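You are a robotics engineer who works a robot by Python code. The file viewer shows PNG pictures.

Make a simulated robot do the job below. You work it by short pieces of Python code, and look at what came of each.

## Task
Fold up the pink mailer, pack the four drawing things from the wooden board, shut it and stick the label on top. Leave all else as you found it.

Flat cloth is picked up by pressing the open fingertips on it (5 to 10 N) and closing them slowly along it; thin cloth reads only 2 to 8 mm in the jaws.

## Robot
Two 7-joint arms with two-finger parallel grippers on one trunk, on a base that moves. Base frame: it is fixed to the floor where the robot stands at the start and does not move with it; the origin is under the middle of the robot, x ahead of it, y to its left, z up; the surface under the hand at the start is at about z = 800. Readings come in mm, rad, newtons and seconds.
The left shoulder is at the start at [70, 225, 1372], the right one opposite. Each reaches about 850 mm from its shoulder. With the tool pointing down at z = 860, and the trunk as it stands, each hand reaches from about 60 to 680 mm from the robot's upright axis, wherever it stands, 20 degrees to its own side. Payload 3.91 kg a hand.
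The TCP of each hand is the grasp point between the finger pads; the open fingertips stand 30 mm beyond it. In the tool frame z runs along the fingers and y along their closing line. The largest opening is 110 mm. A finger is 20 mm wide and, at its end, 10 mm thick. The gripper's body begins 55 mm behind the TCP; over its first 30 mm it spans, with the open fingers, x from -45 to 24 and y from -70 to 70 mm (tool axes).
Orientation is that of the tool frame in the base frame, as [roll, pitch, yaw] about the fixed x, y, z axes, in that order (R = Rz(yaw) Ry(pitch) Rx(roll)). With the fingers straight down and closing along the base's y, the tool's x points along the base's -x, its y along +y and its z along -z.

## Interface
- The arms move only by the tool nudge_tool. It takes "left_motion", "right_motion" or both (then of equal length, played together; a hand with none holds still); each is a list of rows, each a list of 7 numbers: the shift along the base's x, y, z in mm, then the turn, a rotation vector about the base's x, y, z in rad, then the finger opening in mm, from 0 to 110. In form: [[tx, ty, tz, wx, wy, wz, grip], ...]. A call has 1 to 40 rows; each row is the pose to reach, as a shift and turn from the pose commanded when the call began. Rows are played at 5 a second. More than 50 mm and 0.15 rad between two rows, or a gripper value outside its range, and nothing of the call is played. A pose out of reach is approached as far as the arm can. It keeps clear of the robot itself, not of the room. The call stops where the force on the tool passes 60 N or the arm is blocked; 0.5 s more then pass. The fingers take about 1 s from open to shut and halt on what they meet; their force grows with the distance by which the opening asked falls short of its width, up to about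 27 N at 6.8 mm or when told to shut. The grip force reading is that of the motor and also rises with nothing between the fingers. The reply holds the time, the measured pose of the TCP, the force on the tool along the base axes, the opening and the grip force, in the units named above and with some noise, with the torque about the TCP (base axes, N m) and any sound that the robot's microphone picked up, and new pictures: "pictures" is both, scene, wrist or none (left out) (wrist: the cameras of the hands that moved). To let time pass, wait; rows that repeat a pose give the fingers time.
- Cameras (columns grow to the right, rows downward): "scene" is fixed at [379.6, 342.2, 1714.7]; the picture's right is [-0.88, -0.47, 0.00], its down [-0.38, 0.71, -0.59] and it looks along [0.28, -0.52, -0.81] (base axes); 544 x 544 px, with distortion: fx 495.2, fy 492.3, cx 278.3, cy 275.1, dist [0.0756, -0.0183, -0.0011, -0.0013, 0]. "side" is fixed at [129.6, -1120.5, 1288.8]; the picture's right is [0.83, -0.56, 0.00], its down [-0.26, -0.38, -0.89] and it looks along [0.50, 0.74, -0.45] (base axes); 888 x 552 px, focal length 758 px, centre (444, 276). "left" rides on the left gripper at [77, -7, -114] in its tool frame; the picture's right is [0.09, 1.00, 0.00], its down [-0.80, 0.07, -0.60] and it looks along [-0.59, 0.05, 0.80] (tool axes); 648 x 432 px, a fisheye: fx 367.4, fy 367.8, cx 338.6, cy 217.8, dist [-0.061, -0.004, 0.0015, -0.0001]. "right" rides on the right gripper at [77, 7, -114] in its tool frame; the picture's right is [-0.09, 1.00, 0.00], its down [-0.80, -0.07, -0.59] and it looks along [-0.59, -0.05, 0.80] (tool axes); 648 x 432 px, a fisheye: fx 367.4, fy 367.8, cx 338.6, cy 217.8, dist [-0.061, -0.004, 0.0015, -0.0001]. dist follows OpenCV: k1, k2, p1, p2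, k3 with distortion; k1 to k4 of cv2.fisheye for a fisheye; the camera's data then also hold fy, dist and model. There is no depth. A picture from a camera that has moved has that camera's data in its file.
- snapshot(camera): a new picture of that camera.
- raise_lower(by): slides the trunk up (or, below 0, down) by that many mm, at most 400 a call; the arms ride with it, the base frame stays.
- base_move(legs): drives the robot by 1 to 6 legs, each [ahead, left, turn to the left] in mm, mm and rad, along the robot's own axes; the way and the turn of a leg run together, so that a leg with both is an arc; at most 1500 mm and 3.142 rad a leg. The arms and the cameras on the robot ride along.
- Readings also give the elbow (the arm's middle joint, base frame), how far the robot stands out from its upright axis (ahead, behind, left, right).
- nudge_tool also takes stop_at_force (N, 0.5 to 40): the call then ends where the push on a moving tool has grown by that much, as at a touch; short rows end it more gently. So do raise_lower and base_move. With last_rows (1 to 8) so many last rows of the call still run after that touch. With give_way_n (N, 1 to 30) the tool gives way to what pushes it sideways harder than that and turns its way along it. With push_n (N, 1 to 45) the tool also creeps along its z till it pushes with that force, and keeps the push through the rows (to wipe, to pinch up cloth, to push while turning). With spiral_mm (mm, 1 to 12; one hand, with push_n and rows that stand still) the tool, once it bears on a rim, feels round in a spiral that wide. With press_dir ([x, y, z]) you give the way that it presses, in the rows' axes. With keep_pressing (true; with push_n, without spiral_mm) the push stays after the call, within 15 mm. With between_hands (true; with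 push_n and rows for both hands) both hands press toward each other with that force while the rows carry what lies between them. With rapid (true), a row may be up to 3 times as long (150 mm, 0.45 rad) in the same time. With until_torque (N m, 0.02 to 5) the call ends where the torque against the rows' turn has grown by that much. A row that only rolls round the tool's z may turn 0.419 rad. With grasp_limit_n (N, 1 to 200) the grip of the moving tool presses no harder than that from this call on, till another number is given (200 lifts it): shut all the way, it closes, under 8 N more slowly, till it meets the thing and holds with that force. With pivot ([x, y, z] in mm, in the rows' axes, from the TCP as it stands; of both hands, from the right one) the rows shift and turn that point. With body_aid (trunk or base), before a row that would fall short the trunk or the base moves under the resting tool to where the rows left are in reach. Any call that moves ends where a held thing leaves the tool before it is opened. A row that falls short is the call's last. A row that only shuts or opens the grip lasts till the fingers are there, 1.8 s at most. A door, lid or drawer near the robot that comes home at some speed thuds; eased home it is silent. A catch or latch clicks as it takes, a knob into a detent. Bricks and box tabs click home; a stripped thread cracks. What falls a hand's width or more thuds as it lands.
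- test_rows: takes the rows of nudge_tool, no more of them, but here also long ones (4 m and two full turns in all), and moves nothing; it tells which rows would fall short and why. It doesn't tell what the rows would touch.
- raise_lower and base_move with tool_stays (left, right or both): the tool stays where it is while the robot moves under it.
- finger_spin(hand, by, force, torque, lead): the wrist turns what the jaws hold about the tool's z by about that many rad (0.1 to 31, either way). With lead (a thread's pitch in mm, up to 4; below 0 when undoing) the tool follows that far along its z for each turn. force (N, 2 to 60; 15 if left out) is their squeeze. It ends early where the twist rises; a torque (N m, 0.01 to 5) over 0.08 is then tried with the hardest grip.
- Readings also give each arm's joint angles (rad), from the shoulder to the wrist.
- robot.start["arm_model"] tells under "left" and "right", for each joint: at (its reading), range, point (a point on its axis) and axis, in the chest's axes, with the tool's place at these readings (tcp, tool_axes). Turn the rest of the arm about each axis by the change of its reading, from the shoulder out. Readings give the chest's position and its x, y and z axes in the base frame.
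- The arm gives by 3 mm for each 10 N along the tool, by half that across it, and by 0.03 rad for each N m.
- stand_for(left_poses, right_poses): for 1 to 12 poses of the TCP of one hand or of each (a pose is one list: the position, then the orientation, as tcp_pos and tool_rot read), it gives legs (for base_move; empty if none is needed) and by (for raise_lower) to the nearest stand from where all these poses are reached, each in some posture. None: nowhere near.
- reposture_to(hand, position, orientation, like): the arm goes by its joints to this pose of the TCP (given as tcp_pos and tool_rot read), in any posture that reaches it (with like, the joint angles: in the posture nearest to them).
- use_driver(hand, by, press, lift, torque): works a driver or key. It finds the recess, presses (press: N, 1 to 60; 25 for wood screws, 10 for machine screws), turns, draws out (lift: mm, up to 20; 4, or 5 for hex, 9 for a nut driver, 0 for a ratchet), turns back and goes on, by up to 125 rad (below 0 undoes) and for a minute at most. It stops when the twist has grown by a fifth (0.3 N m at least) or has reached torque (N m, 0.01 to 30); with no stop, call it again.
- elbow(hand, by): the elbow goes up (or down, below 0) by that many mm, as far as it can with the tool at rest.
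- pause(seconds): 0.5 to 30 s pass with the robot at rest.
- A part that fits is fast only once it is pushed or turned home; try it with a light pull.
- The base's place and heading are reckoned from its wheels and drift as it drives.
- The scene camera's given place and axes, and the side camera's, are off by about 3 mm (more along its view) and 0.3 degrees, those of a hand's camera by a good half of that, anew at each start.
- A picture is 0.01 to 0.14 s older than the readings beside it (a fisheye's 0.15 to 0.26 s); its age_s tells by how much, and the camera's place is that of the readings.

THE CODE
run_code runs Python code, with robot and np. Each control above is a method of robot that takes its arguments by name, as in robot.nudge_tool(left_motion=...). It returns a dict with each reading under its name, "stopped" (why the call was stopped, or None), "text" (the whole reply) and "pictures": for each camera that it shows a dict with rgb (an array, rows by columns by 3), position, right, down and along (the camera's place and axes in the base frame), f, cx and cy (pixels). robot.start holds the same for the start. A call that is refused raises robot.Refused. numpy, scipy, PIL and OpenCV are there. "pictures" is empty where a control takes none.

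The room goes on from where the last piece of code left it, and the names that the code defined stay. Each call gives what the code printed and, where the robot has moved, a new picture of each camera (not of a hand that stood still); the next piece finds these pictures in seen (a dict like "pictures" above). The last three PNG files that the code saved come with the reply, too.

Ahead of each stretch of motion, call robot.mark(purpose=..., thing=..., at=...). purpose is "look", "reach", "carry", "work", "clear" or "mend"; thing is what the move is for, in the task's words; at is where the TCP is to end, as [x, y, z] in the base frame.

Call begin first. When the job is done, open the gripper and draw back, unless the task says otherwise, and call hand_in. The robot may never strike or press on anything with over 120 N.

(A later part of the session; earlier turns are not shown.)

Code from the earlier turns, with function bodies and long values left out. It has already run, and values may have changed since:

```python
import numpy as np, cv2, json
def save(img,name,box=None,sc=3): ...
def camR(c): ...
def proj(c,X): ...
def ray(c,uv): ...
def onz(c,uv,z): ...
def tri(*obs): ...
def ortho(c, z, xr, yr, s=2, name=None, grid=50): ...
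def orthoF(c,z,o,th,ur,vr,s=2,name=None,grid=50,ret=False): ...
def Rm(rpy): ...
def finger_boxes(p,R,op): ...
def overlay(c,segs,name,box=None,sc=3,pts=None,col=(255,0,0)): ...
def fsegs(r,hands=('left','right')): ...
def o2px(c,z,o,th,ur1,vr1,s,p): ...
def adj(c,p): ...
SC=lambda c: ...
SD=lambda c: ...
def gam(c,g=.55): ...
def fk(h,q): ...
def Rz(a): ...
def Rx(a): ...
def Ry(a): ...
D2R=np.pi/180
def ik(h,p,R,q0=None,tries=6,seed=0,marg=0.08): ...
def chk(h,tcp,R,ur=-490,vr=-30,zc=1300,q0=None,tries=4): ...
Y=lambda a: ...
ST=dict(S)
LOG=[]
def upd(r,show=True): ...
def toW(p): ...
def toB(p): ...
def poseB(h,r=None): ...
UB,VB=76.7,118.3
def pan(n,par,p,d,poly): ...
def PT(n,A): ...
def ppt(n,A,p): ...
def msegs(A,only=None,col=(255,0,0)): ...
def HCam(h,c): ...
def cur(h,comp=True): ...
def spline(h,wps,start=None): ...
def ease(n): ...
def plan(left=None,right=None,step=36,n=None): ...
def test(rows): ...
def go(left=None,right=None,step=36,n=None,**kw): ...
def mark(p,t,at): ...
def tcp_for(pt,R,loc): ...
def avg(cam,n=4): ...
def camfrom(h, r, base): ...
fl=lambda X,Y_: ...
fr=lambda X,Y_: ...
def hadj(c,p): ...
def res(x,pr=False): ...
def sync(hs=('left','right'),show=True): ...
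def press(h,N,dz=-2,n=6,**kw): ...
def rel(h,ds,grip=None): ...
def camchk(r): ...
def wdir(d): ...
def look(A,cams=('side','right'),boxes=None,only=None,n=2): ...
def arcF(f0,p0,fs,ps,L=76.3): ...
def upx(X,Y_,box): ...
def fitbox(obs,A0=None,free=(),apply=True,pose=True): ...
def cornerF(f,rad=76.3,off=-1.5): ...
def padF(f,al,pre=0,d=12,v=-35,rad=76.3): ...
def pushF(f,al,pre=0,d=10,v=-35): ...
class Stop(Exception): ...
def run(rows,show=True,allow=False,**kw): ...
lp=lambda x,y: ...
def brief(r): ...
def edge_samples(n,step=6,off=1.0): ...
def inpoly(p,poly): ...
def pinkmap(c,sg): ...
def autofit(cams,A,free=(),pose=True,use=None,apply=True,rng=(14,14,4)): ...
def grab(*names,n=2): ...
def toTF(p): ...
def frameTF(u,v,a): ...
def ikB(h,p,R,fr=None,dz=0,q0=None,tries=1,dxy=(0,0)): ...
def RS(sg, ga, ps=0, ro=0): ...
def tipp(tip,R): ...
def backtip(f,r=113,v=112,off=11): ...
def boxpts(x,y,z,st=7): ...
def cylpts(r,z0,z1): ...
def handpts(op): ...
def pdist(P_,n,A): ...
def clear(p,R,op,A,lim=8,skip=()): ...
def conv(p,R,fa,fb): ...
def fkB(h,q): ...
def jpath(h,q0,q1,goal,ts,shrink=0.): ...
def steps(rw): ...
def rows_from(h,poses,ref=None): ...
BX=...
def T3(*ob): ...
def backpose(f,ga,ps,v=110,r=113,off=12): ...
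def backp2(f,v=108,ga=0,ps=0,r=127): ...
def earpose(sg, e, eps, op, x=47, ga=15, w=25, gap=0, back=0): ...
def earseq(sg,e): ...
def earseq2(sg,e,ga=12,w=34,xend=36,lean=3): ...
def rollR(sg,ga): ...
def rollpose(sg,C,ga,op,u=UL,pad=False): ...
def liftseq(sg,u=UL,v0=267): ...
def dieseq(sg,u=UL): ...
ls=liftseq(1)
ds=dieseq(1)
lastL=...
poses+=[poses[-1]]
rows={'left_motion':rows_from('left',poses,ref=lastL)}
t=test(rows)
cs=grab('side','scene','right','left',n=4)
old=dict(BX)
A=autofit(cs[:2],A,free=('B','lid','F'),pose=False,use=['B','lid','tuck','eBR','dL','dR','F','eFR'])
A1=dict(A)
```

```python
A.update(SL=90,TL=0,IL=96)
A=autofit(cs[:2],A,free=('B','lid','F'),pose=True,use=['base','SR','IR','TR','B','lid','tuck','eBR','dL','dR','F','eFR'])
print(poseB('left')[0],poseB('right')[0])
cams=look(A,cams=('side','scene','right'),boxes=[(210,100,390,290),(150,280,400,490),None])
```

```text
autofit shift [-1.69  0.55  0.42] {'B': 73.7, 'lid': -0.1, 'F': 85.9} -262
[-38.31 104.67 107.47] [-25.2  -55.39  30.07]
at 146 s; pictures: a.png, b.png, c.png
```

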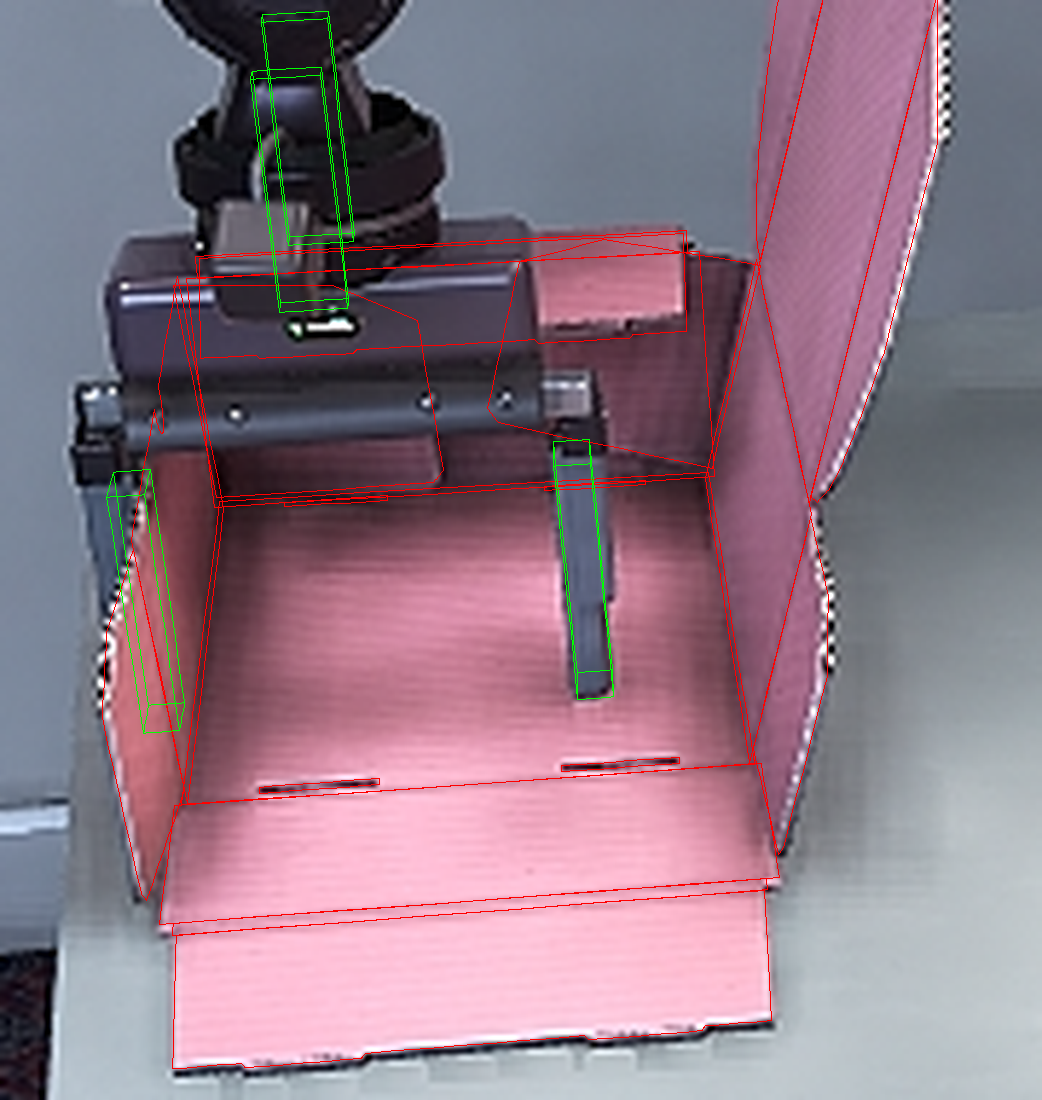

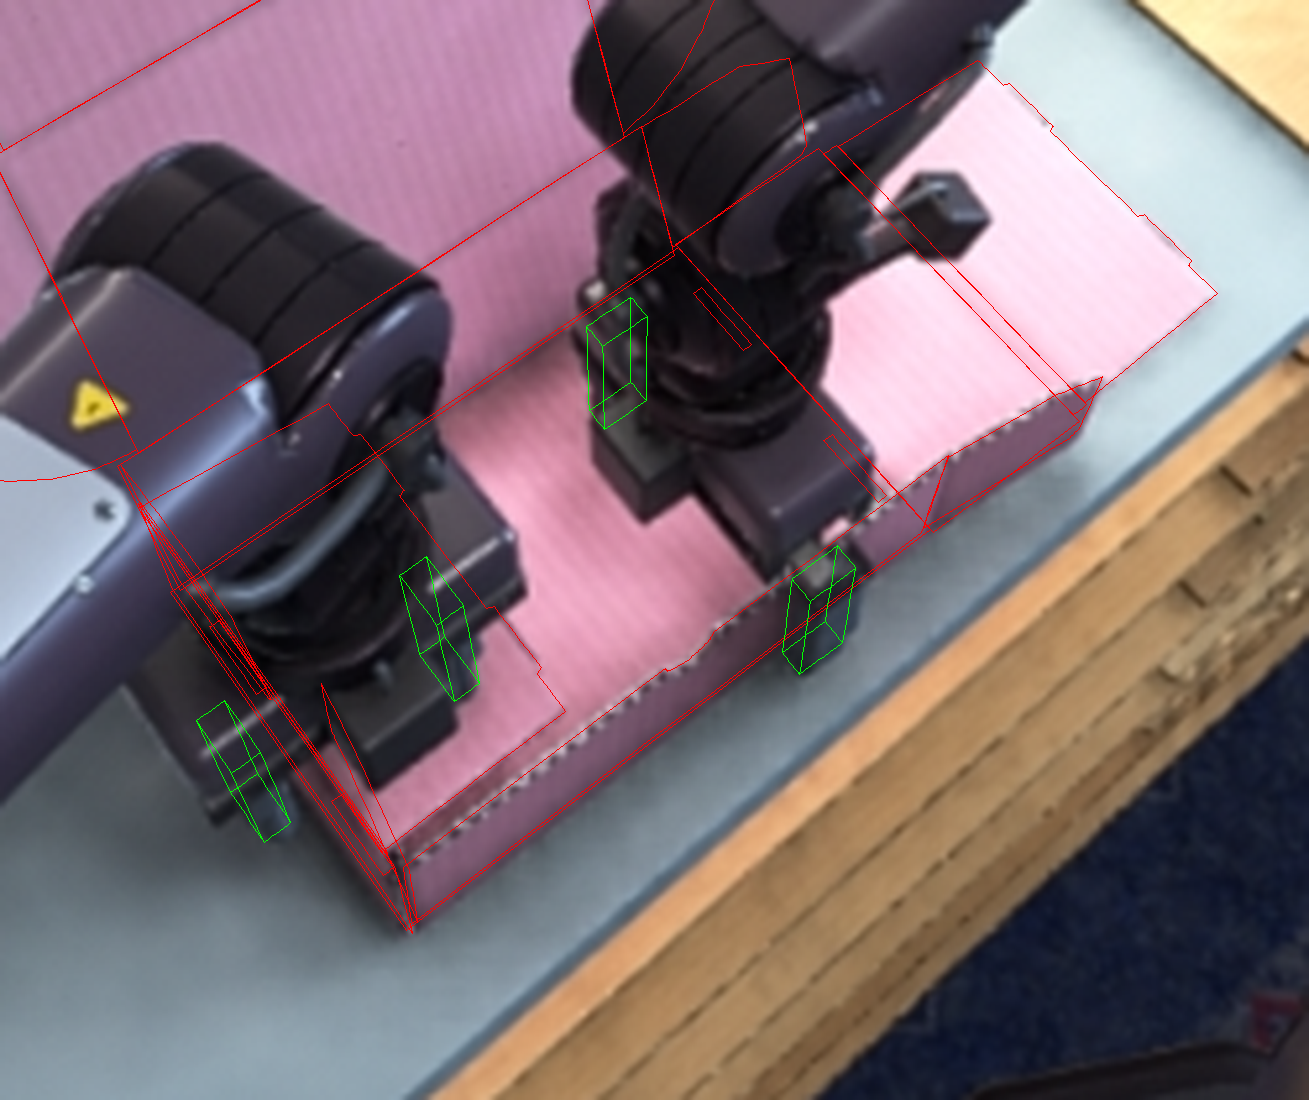

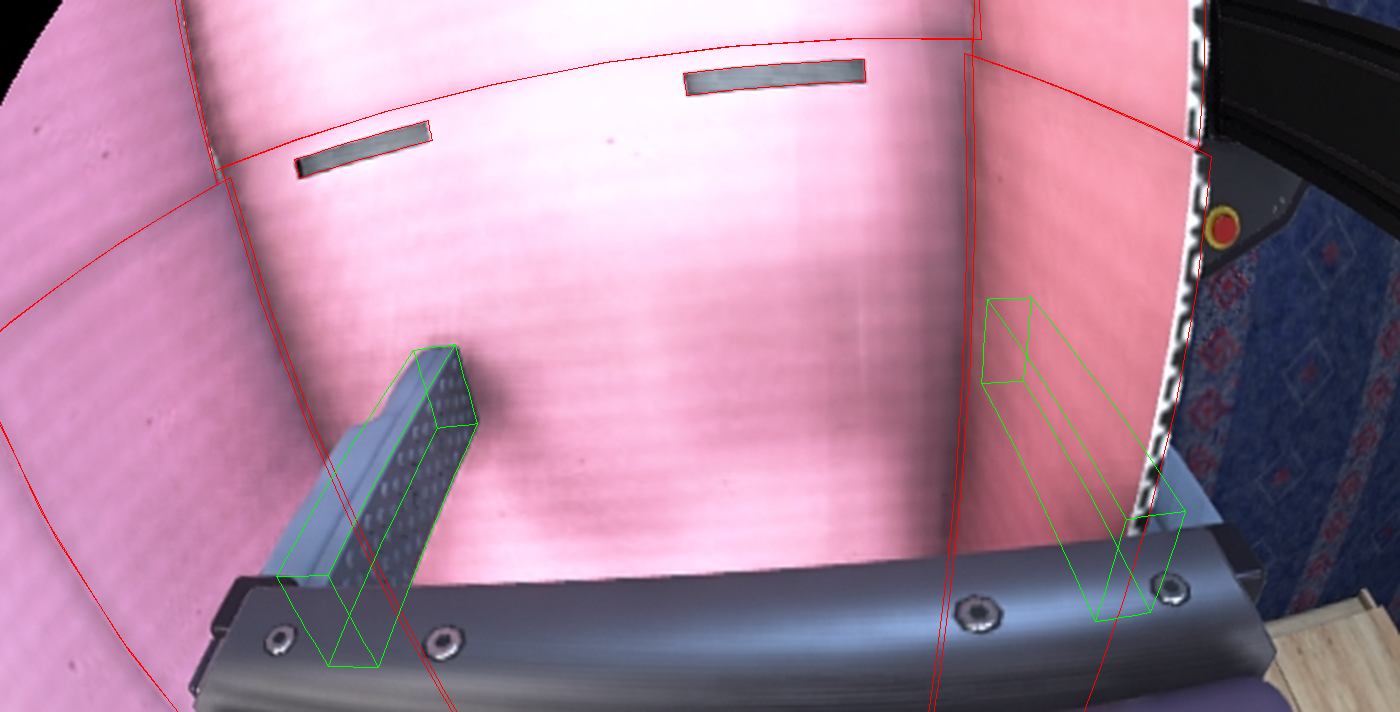

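```python
def Kpose(K,psi,tau,op,sg=1):
    R=Ry(-tau*D2R)@Y(180+sg*psi); return (tcp_for(K,R,(8,sg*(op/2+1.5),30)),R,op)
p0,R0=poseB('left'); K0=p0+R0@np.array([8,63.2/2+1.5,30]); print(K0)
K=np.array([K0[0],K0[1],80.5])
y1=[Kpose(K-[0,0,1],2,0,70),Kpose(K,7,0,76)]
for i,psi in enumerate(np.linspace(14,90,11)): y1.append(Kpose(K,psi,np.interp(psi,[14,90],[0,18]),np.interp(psi,[60,90],[76,60])))
y1+=[Kpose(K,90,19,54),Kpose(K,90,19,51),Kpose(K,90,19,51)]
q=None; At=dict(A); At.update(IL=92)
for p,R,g in y1:
    e_,q,P_=ikB('left',p,R,q0=q); print(p.round(0),round(g),round(e_,1),clear(p,R,g,At,lim=7),np.round(q,2),P_[3].round(0), (p+R@[0,-(g/2+.5),30]).round(1))
ref=(p0,R0)
rows={'left_motion':rows_from('left',y1,ref=ref)}; print(steps(rows['left_motion'])); t=test(rows)
```

```text
[-30.12  70.87  78.31]
[-39. 107. 110.] 70 0.0 [('f+', 'IL', -0.8)] [ 1.77  0.77 -1.91  2.09 -1.32  0.02 -0.28] [-152.  362.  445.] [-40.6 142.5  79.5]
[-43. 109. 110.] 76 0.0 [('f+', 'IL', 0.2)] [ 1.77  0.78 -1.91  2.1  -1.33  0.02 -0.2 ] [-155.  365.  445.] [-47.6 147.3  80.5]
[-47. 107. 110.] 76 0.0 [('f+', 'IL', 0.2)] [ 1.77  0.78 -1.91  2.12 -1.33  0.01 -0.06] [-155.  365.  445.] [-56.8 144.6  80.5]
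[-53. 105. 110.] 76 0.1 [('f+', 'IL', -0.1)] [ 1.76  0.79 -1.9   2.16 -1.33 -0.03  0.11] [-156.  367.  443.] [-66.3 140.4  79.4]
[-58. 101. 109.] 76 0.1 [('f+', 'IL', -0.5)] [ 1.75  0.8  -1.89  2.2  -1.33 -0.08  0.27] [-157.  368.  441.] [-75.1 135.1  77.7]
[-63.  98. 108.] 76 0.1 [('f+', 'IL', -0.8)] [ 1.74  0.79 -1.89  2.23 -1.32 -0.12  0.44] [-156.  368.  439.] [-83.  128.5  75.5]
[-67.  93. 106.] 76 0.1 [('f+', 'IL', -1.0)] [ 1.73  0.79 -1.89  2.26 -1.32 -0.17  0.61] [-155.  366.  437.] [-89.9 121.   72.9]
[-70.  89. 104.] 76 0.1 [('f+', 'IL', -1.1)] [ 1.72  0.78 -1.89  2.29 -1.32 -0.21  0.77] [-152.  364.  436.] [-95.7 112.6  70.1]
[-73.  84. 103.] 76 0.1 [('f+', 'IL', -1.1)] [ 1.72  0.76 -1.9   2.31 -1.31 -0.26  0.94] [-148.  360.  435.] [-100.2  103.4   67.1]
[-74.  78. 102.] 72 0.1 [('f+', 'IL', -0.9)] [ 1.72  0.73 -1.91  2.32 -1.31 -0.3   1.11] [-143.  354.  435.] [-99.9  92.2  64.9]
[-73.  72. 101.] 68 0.1 [('f+', 'IL', -0.6)] [ 1.71  0.71 -1.92  2.33 -1.31 -0.34  1.28] [-138.  348.  435.] [-97.7  81.5  63.2]
[-71.  67. 100.] 64 0.1 [('f+', 'IL', -0.1)] [ 1.71  0.68 -1.92  2.33 -1.31 -0.38  1.44] [-133.  342.  435.] [-94.   71.7  61.9]
[-69.  63.  99.] 60 0.1 [('f+', 'IL', -0.1), ('f-', 'F', 6.3)] [ 1.71  0.66 -1.93  2.33 -1.31 -0.42  1.6 ] [-129.  337.  435.] [-89.1  62.9  61.3]
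[-67.  63. 100.] 54 0.1 [('f+', 'IL', -0.1), ('f-', 'F', 0.3)] [ 1.71  0.66 -1.93  2.33 -1.31 -0.44  1.6 ] [-129.  336.  434.] [-83.1  62.9  62.3]
[-65.  63. 100.] 51 0.1 [('f+', 'IL', -0.1), ('f-', 'F', -1.3)] [ 1.71  0.66 -1.93  2.33 -1.31 -0.44  1.59] [-129.  337.  434.] [-80.2  62.9  63.2]
[-65.  63. 100.] 51 0.1 [('f+', 'IL', -0.1), ('f-', 'F', -1.3)] [ 1.71  0.66 -1.93  2.33 -1.31 -0.44  1.59] [-129.  337.  434.] [-80.2  62.9  63.2]
(np.float64(6.2116187465895205), np.float64(0.1363092625334785))
every row is in reach
at 146 s; pictures: scene, side
```

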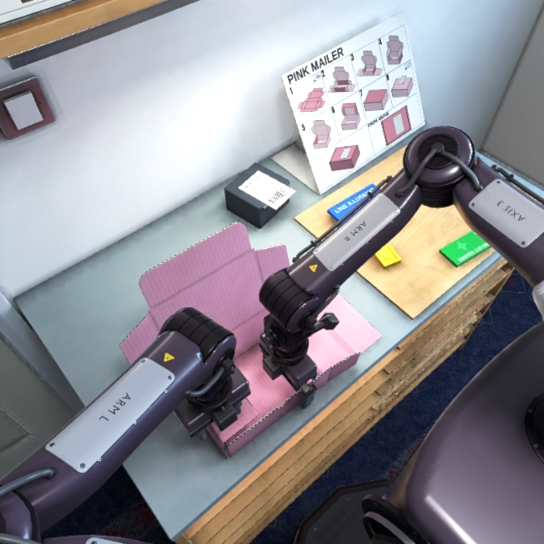

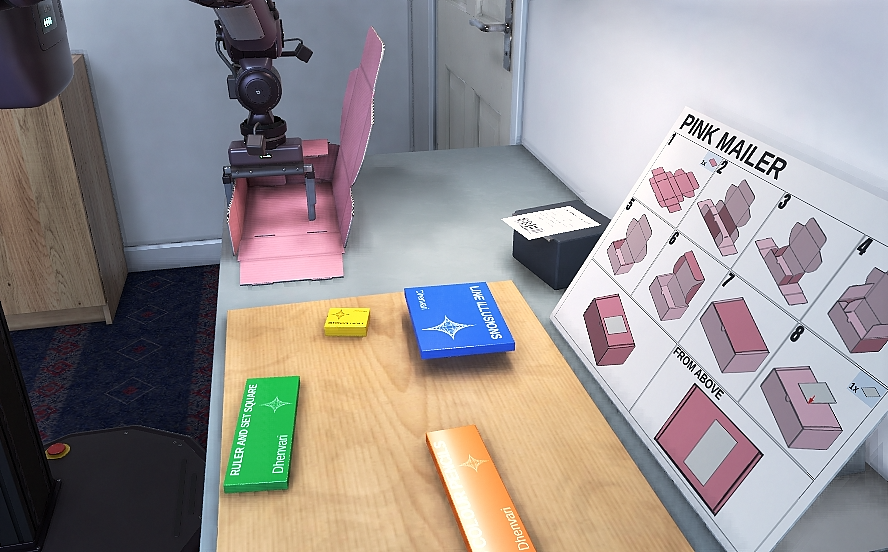

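```python
pc,_=cur('left'); ref=((p0+pc)/2,R0)
rows={'left_motion':rows_from('left',y1,ref=ref)}
mark('mend','pink mailer: hold the front wall with the left hand',y1[-1][0])
r=run(rows,stop_at_force=14); lastL=y1[-1]
A.update(IL=92,F=88)
cams=look(A,cams=('side','scene','left'),boxes=[(210,100,390,290),(150,280,400,490),None])
```

```text
t 149.6 stopped: None
  left p [-69.2  64.9  99.8] zyx [-89.7 -18.4   0.1] F [-1.1 -0.3  1.4]  T [ 0.01 -0.01  0.01] op 50.4 g 0.0 q [ 1.72  0.66 -1.96  2.33 -1.28 -0.43  1.59]
  right p [-26.1 -53.8  29.1] zyx [89.1 -0.5  0.1] F [-0.4 -0.6  5. ]  T [-0.05 -0.31 -0.04] op 110.2 g 0.0 q [ 1.64  0.16 -2.03  1.72 -1.11 -0.01  1.6 ]
  | stops so far: 2, the hardest at 89 N
at 150 s; pictures: scene, left, side, a.png, b.png, c.png
```

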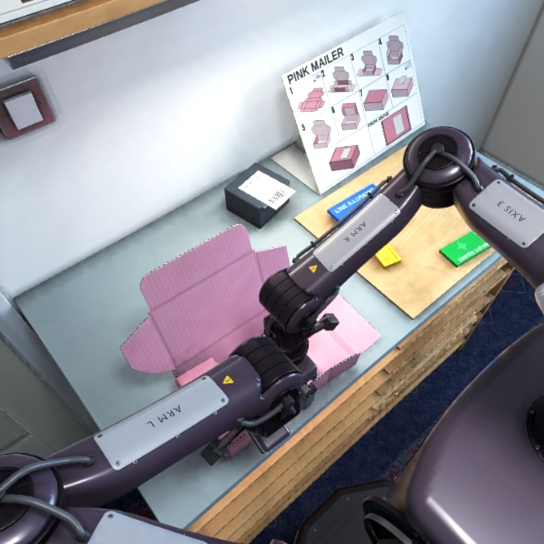

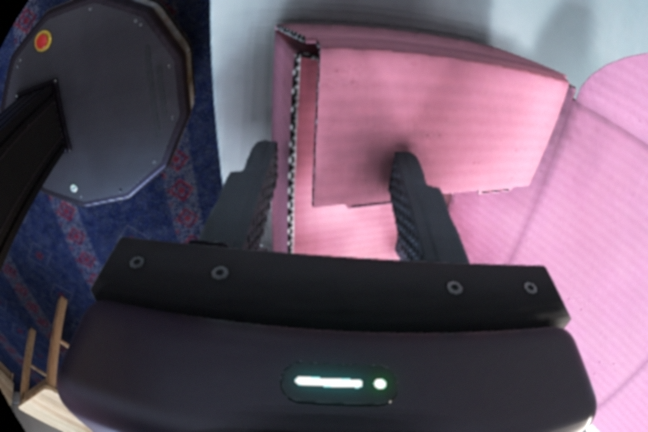

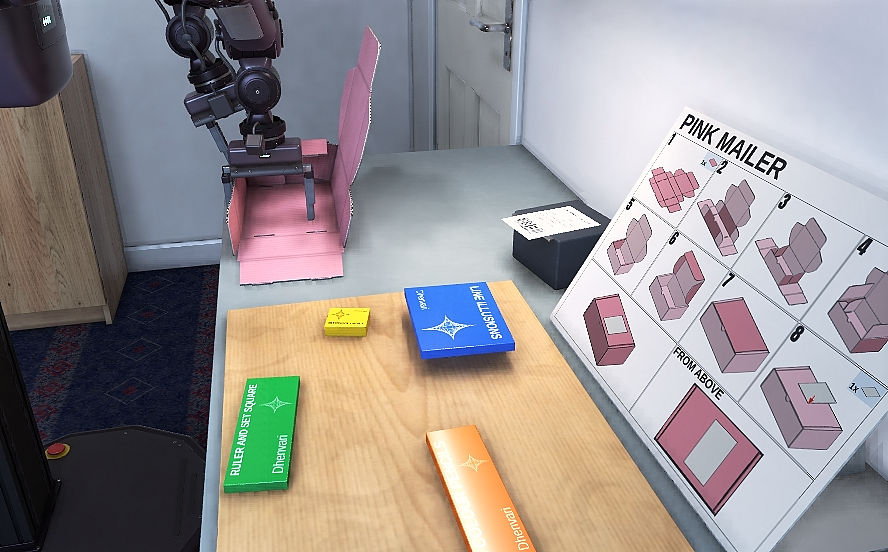

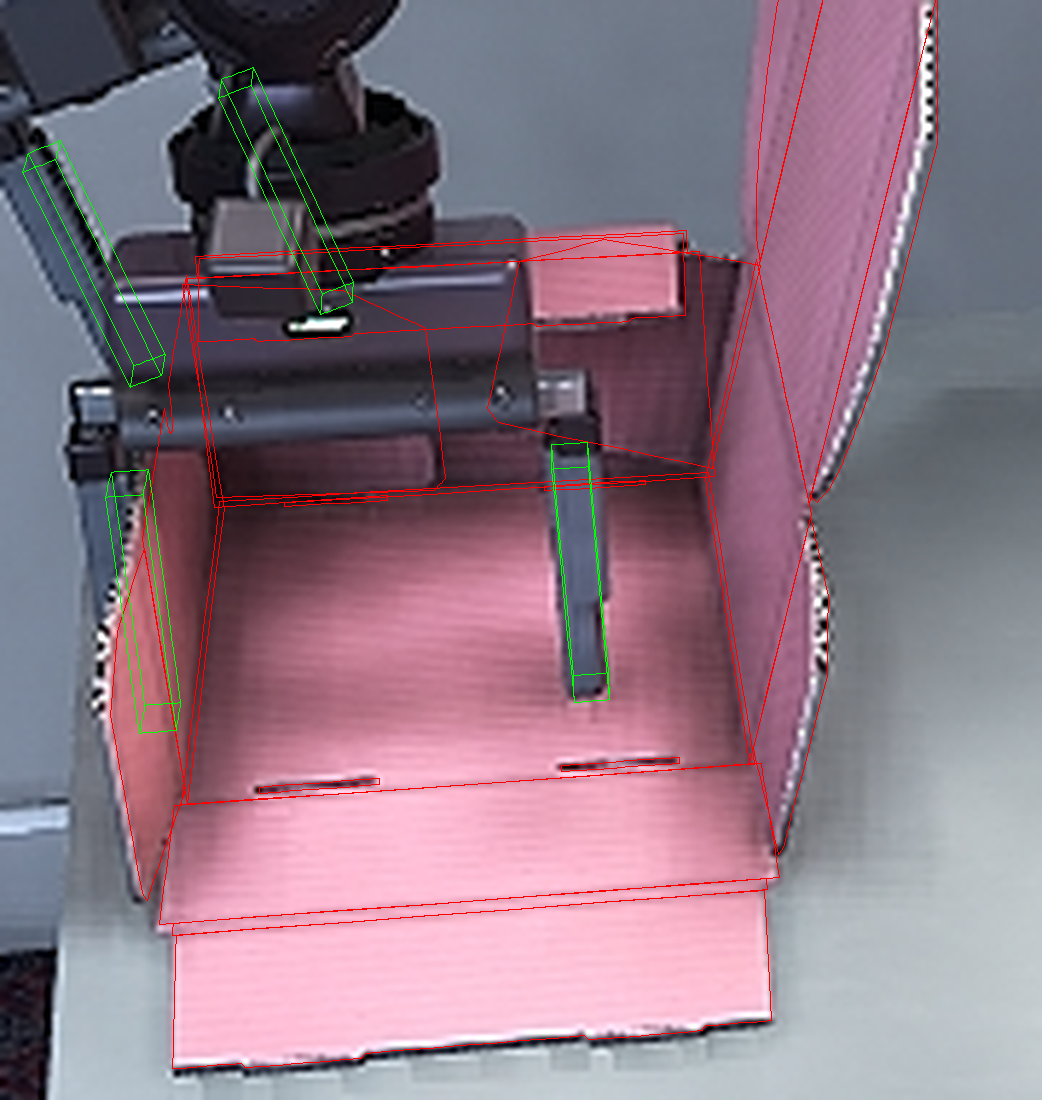

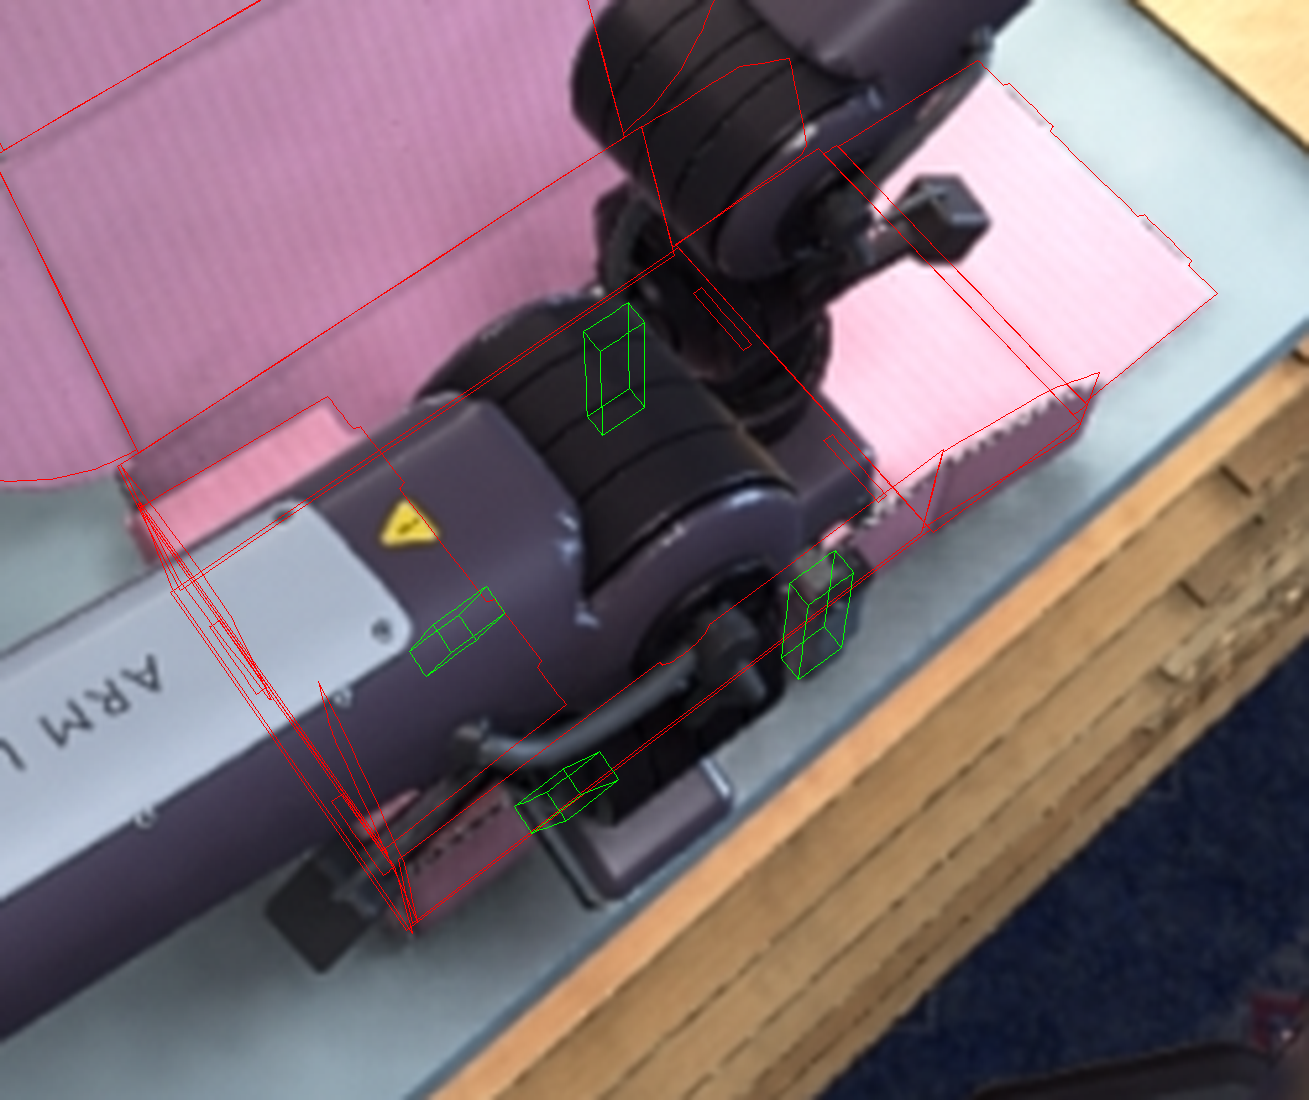

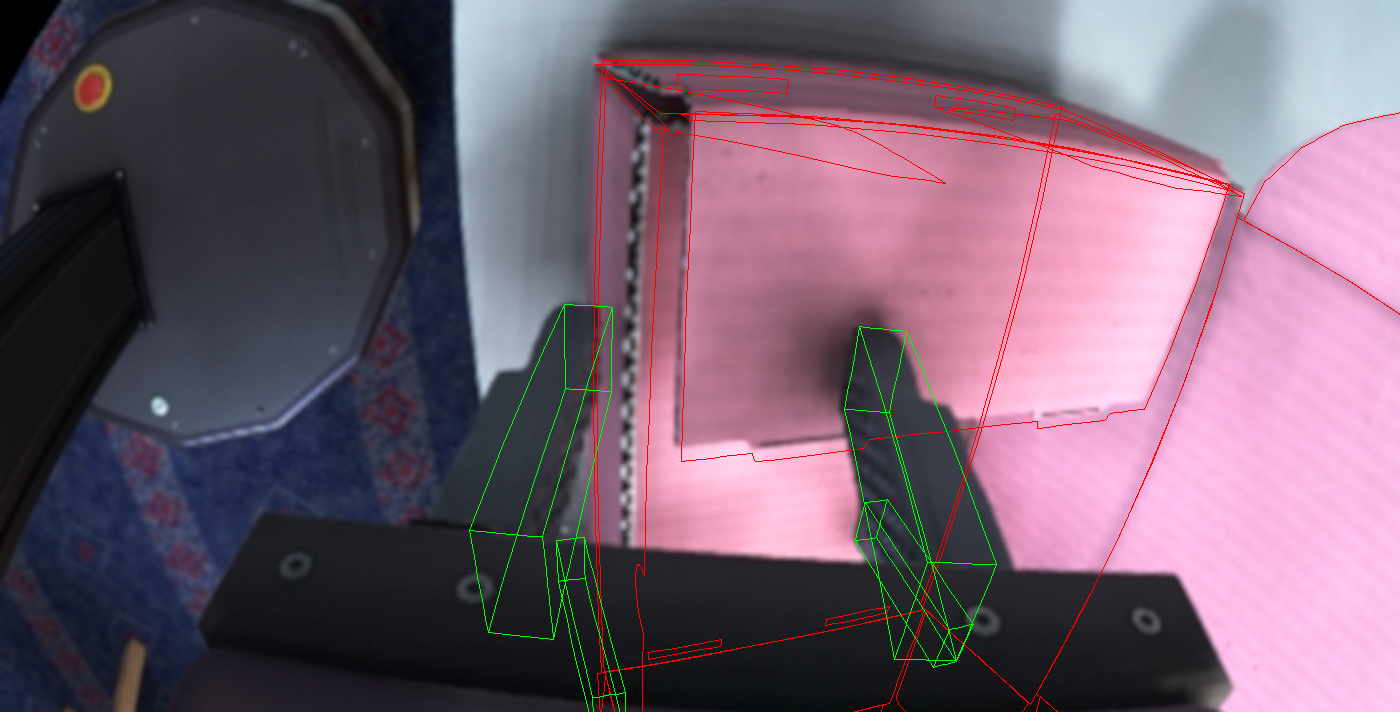

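```python
def RT(t,ro=0): return Ry(ro*D2R)@Rx(t*D2R)@Y(90)
Rp=RT(50,1.5)
tipE=np.array([UB+36*np.sin(1.5*D2R),-152,35])
pin=(tipp(tipE,Rp),Rp,0)
pr=poseB('right')[0]
wr=[((pr[0]-2,pr[1],50),Y(90),110),((pr[0]-7,-62,112),Y(90),110),((-18,-160,142),RT(14),90),((35,-255,135),RT(38),64),((86,-232,98),RT(50,1.5),60),(pin[0]+[9,0,0],Rp,60)]
f,L=spline('right',wr); q=None
for t_ in np.linspace(0,1,16):
    p,R,g=f(t_); e_,q,P_=ikB('right',p,R,q0=q); print(p.round(0),round(g),round(e_,1),clear(p,R,g,A,lim=10),np.round(q,2),P_[3].round(0))
At=dict(A); At.update(B=88.5); print(clear(*pin,At,lim=20))
rows=plan(right=wr,step=36); t=test(rows); print(len(rows['right_motion']))
```

```text
[-26. -54.  28.] 110 0.1 [('f+', 'table', -0.4), ('f+', 'base', 4.4), ('f+', 'F', 1.1), ('f+m', 'F', 0.1), ('f-', 'table', 0.6), ('f-', 'base', -1.0), ('body', 'F', 7.1)] [ 1.51  0.21 -1.89  1.69 -1.25 -0.1   1.53] [ -50. -324.  386.]
[-29. -54.  58.] 110 0.0 [('f+', 'F', 3.5)] [ 1.62  0.21 -1.91  1.75 -1.24 -0.01  1.58] [ -49. -324.  418.]
[-32. -57.  92.] 110 0.0 [('f+', 'F', 6.6)] [ 1.74  0.23 -1.92  1.82 -1.23  0.08  1.63] [ -53. -328.  452.]
[-33. -64. 115.] 109 0.0 [] [ 1.8   0.26 -1.91  1.88 -1.23  0.13  1.65] [ -57. -339.  470.]
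[-31. -85. 127.] 103 0.0 [] [ 1.79  0.42 -1.87  1.97 -1.22  0.11  1.59] [ -67. -383.  465.]
[ -26. -120.  137.] 97 0.0 [] [ 1.75  0.61 -1.81  2.04 -1.23  0.09  1.49] [ -87. -436.  452.]
[ -20. -153.  142.] 91 0.0 [] [ 1.69  0.79 -1.73  2.09 -1.24  0.08  1.35] [-116. -482.  433.]
[ -12. -181.  142.] 85 0.0 [] [ 1.57  0.96 -1.62  2.09 -1.23  0.1   1.19] [-149. -518.  409.]
[  -1. -211.  141.] 79 0.0 [] [ 1.44  1.1  -1.5   2.06 -1.2   0.15  1.02] [-184. -544.  391.]
[  13. -238.  139.] 73 0.0 [] [ 1.32  1.19 -1.4   1.99 -1.16  0.24  0.87] [-209. -559.  382.]
[  28. -253.  136.] 67 0.0 [] [ 1.24  1.23 -1.34  1.91 -1.11  0.34  0.76] [-220. -563.  375.]
[  49. -253.  129.] 63 0.0 [] [ 1.2   1.19 -1.33  1.79 -1.06  0.43  0.69] [-213. -558.  367.]
[  78. -241.  110.] 61 0.0 [] [ 1.17  1.09 -1.36  1.62 -1.    0.51  0.63] [-191. -543.  353.]
[  86. -226.   91.] 60 0.0 [] [ 1.11  1.03 -1.35  1.55 -0.94  0.54  0.61] [-182. -533.  338.]
[  87. -204.   73.] 60 0.0 [] [ 1.06  0.97 -1.33  1.53 -0.92  0.49  0.61] [-173. -522.  324.]
[  87. -175.   54.] 60 0.0 [] [ 1.02  0.9  -1.32  1.5  -0.89  0.43  0.61] [-163. -508.  308.]
[('f+', 'eBR', 0.1), ('f-', 'eBR', -0.9)]
every row is in reach
14
at 150 s; pictures: scene, side
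```

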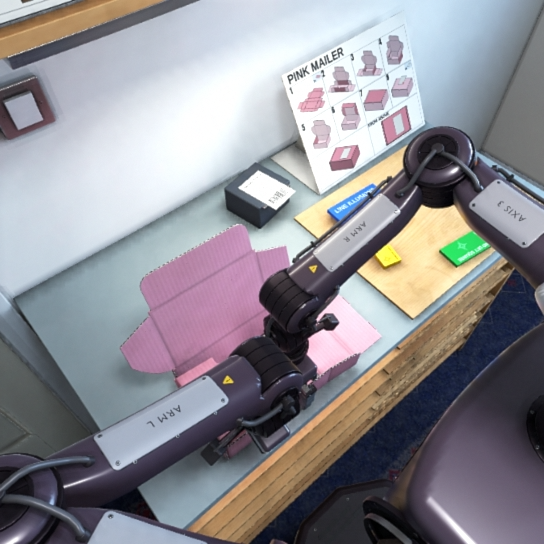

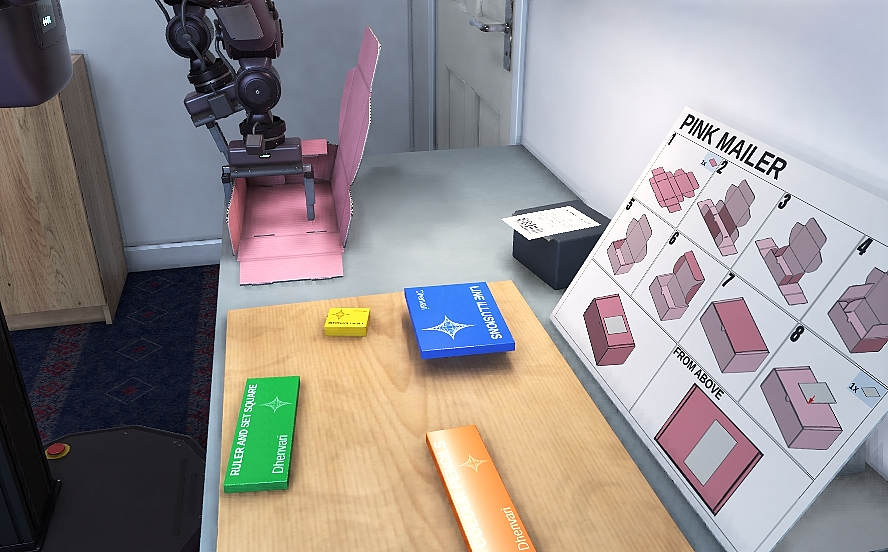

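```python
pl,Rl=poseB('left'); lastL=(pl,Rl,51)
tgt=(pl+[4.3,0,-3],Rl,51)
rr=plan(right=wr,step=33)['right_motion']
rr=[[0,0,0,0,0,0,110]]*2+rr
rl=rows_from('left',[(pl+[3,0,-1],Rl,51)]+[tgt]*(len(rr)-1),ref=lastL)
rows={'left_motion':rl,'right_motion':rr}
mark('mend','pink mailer: hold the back wall upright',wr[-1][0])
r=run(rows); lastL=tgt; lastR=wr[-1]
cs=grab('side','scene')
autofit(cs,A,free=('B','lid','F'),pose=True,use=['base','SR','IR','TR','B','lid','tuck','eBR','dL','dR','F','eFR'],apply=False)
cams=look(A,cams=('side','left','right'),boxes=[(210,100,390,290),None,None])
```

```text
t 154.0 stopped: None
  left p [-63.9  64.3  96. ] zyx [-89.9 -18.2   0.4] F [ 1.5 -0.5  1.2]  T [ 0.02 -0.1  -0.07] op 51.3 g 0.8 q [ 1.71  0.66 -1.96  2.31 -1.27 -0.44  1.56]
  right p [  85.5 -176.6   54.8] zyx [88.9  1.2 50.1] F [ 0.4 -0.6 -0.3]  T [ 0.01 -0.02 -0.01] op 59.9 g 0.0 q [ 1.4   0.91 -1.91  1.56 -0.5   0.56  0.85]
  | stops so far: 2, the hardest at 89 N
autofit shift [ 0.15  0.51 -0.24] {'B': 75.3, 'lid': -0.6, 'F': 86.2} -300
at 154 s; pictures: scene, right, left, side, a.png, b.png, c.png
```

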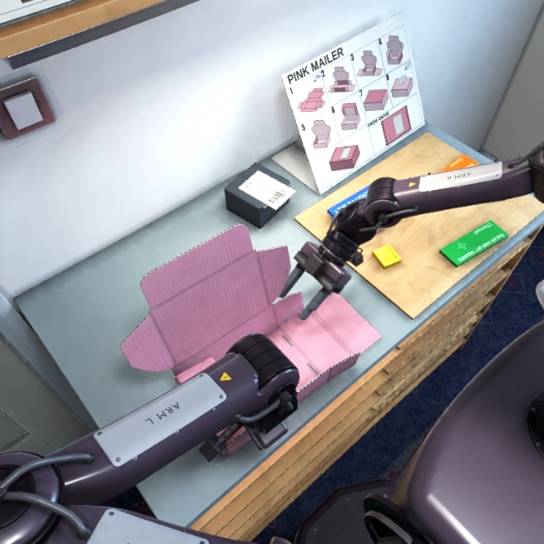

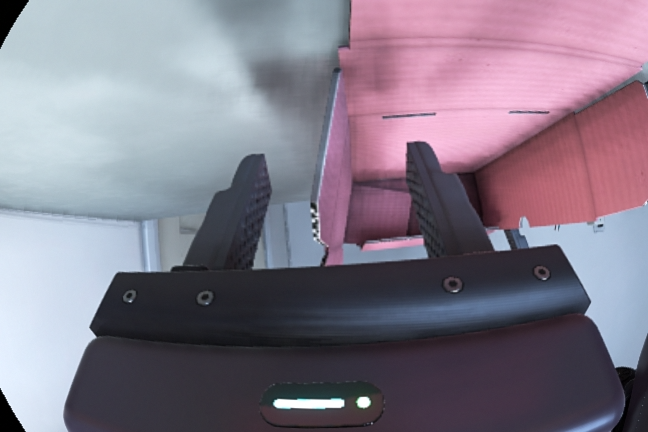

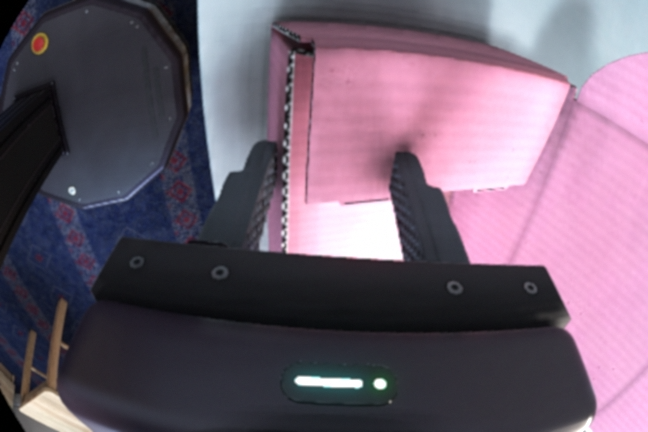

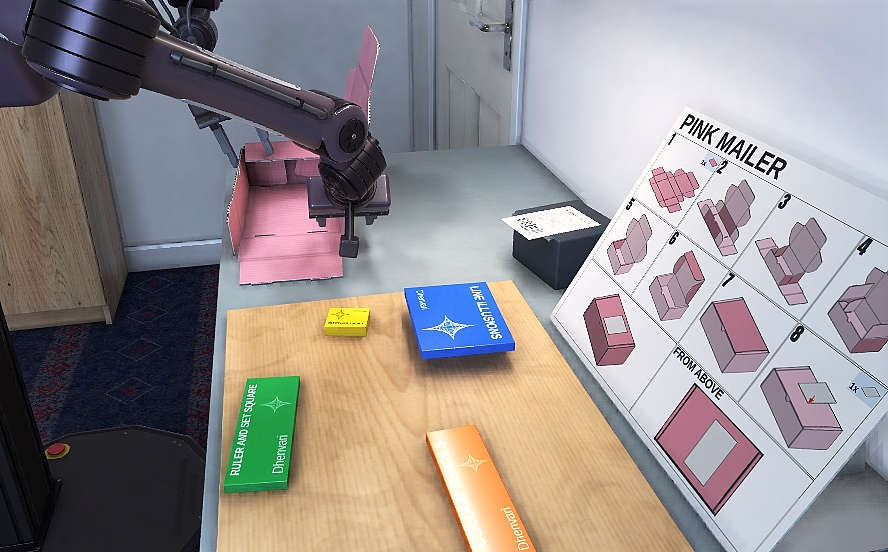

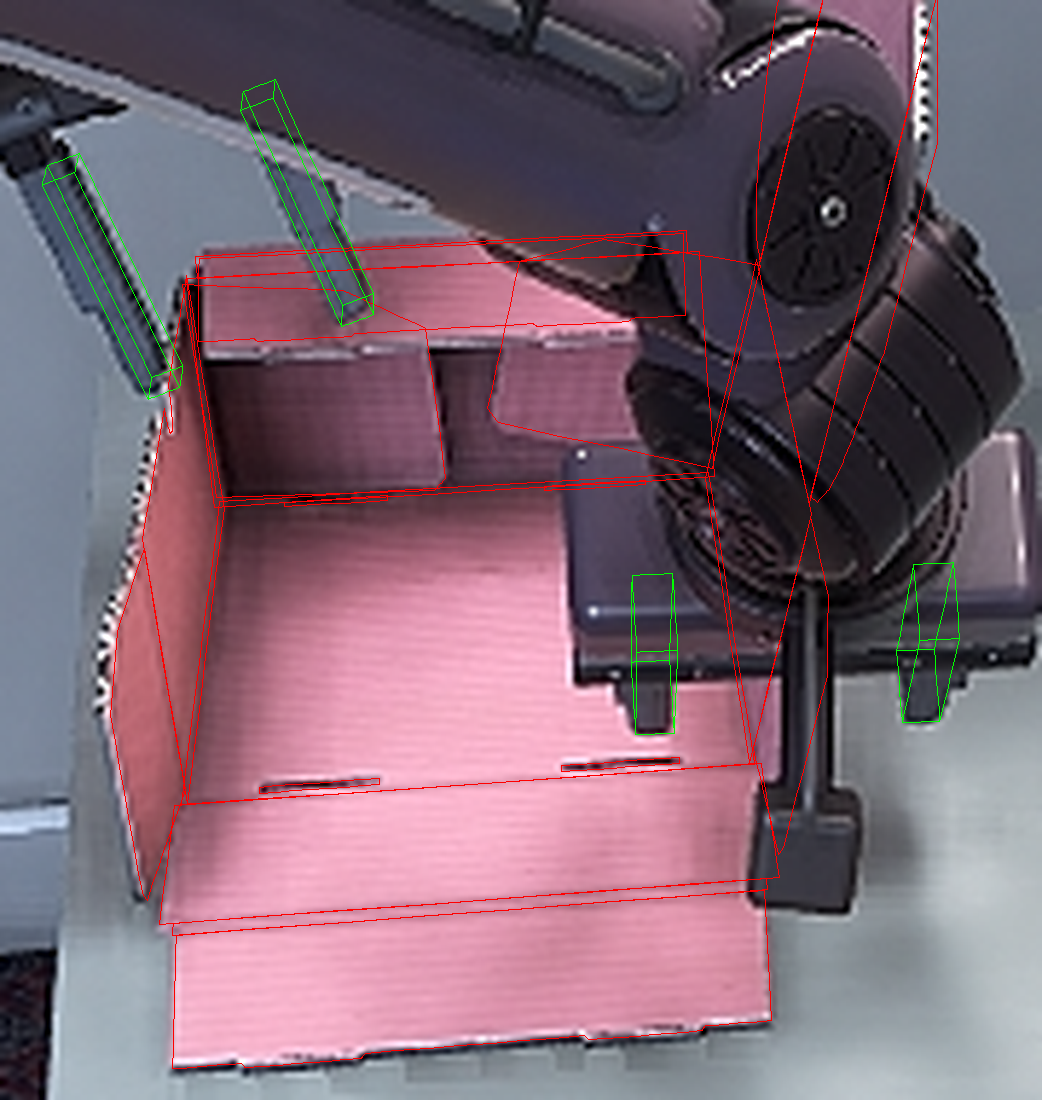

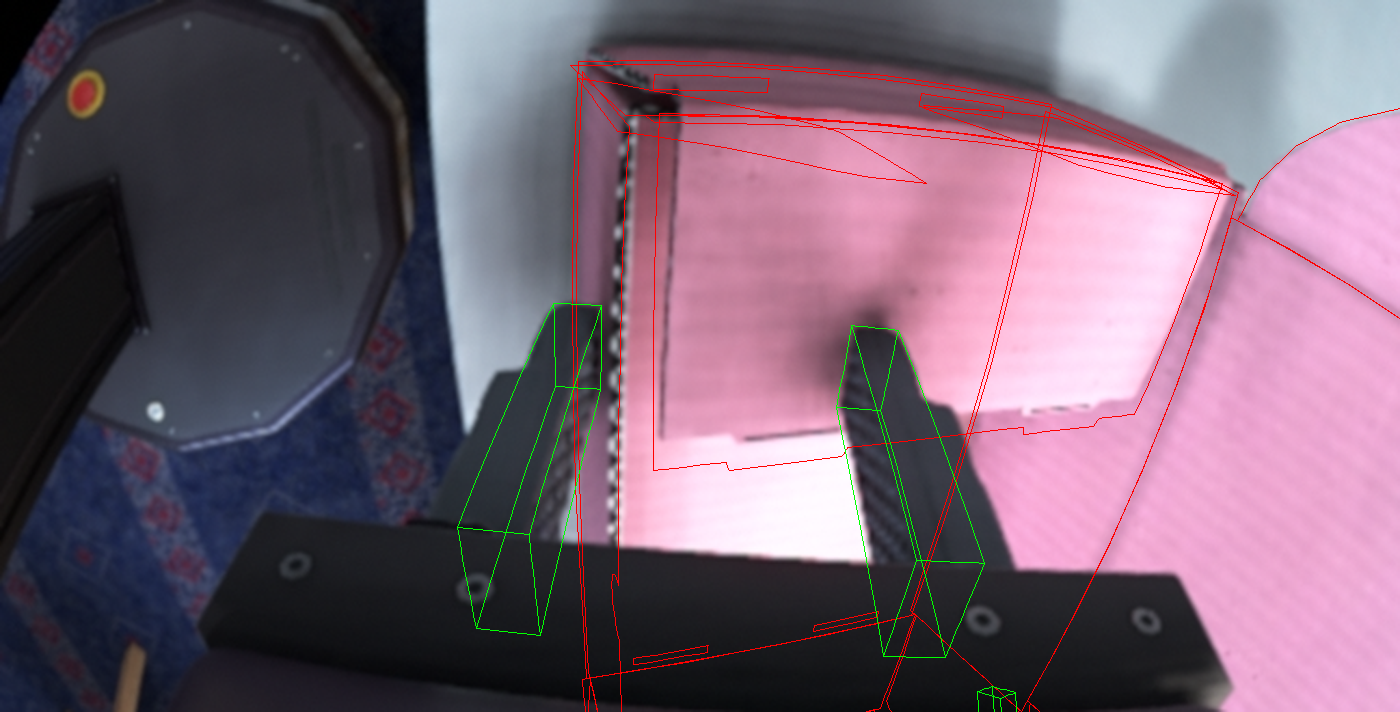

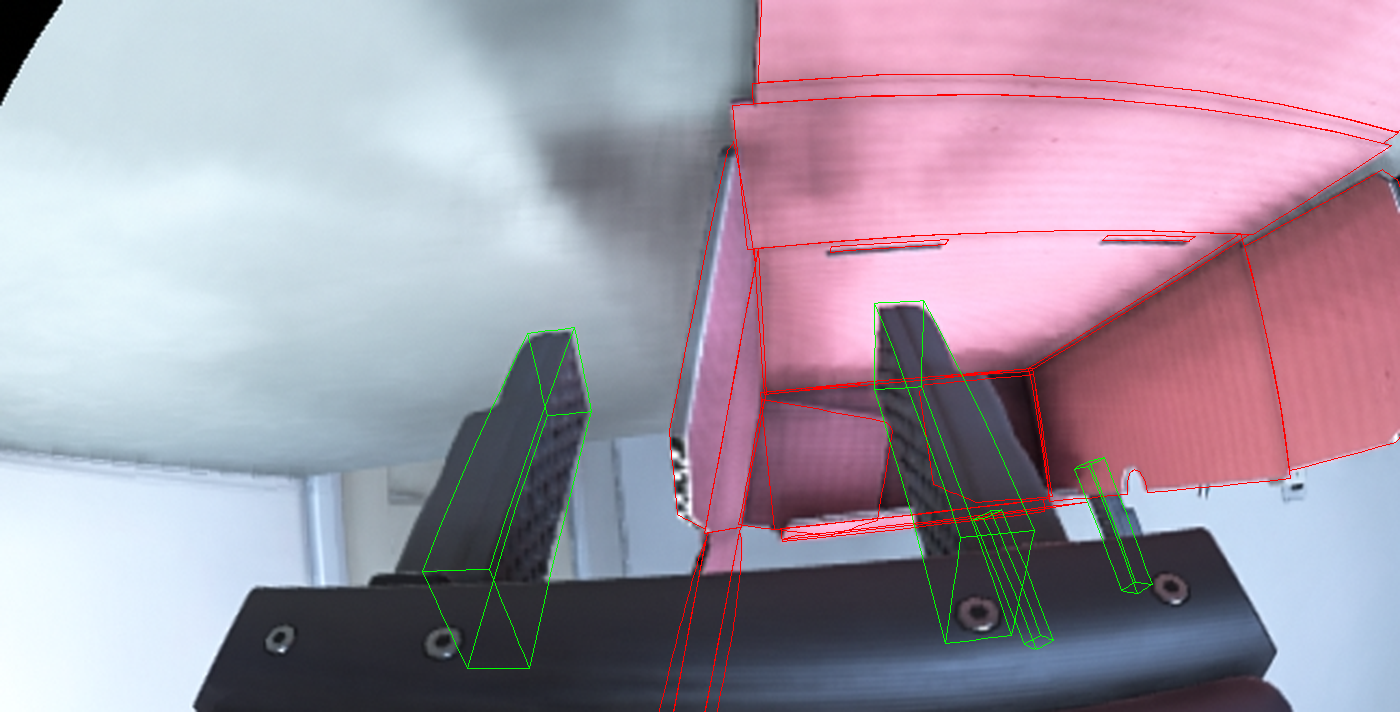

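```python
poses=[(pin[0]+[11,0,0],Rp,34),(pin[0]+[10,0,0],Rp,20),(pin[0]+[7,0,0],Rp,10),(pin[0]+[4,0,0],Rp,0),(pin[0]+[1.5,0,0],Rp,0),pin,pin,pin]
pr,Rr=poseB('right')
rows={'right_motion':rows_from('right',poses,ref=(pr,Rr))}
mark('mend','pink mailer: hold the back wall upright',pin[0])
r=run(rows); lastR=pin
cs=grab('side','scene')
A.update(B=88,IL=98)
autofit(cs,A,free=('B','lid','F'),pose=True,use=['base','SR','IR','TR','B','lid','tuck','eBR','dL','dR','F','eFR'],apply=False)
cams=look(A,cams=('side','left','right'),boxes=[(210,100,390,290),None,None])
```

```text
t 155.7 stopped: None
  left p [-64.4  64.4  96.6] zyx [-89.9 -18.3   0.3] F [-1.4 -0.1  1.3] Fm [-1.08  0.57  1.36] T [-0.   -0.02 -0.02] op 51.1 g 0.8 q [ 1.72  0.66 -1.96  2.31 -1.27 -0.43  1.57]
  right p [  77.8 -174.4   54.9] zyx [88.8  1.  49.9] F [ 1.5 -2.2  2.8] Fm [ 1.19 -0.86  0.64] T [-0.4  -0.04 -0.09] op 2.2 g 26.5 q [ 1.44  0.92 -1.95  1.6  -0.47  0.55  0.88]
  | stops so far: 2, the hardest at 89 N
autofit shift [-0.32  0.38 -0.41] {'B': 88.2, 'lid': 0.7, 'F': 85.8} -238
at 156 s; pictures: scene, right, side, a.png, b.png, c.png
```

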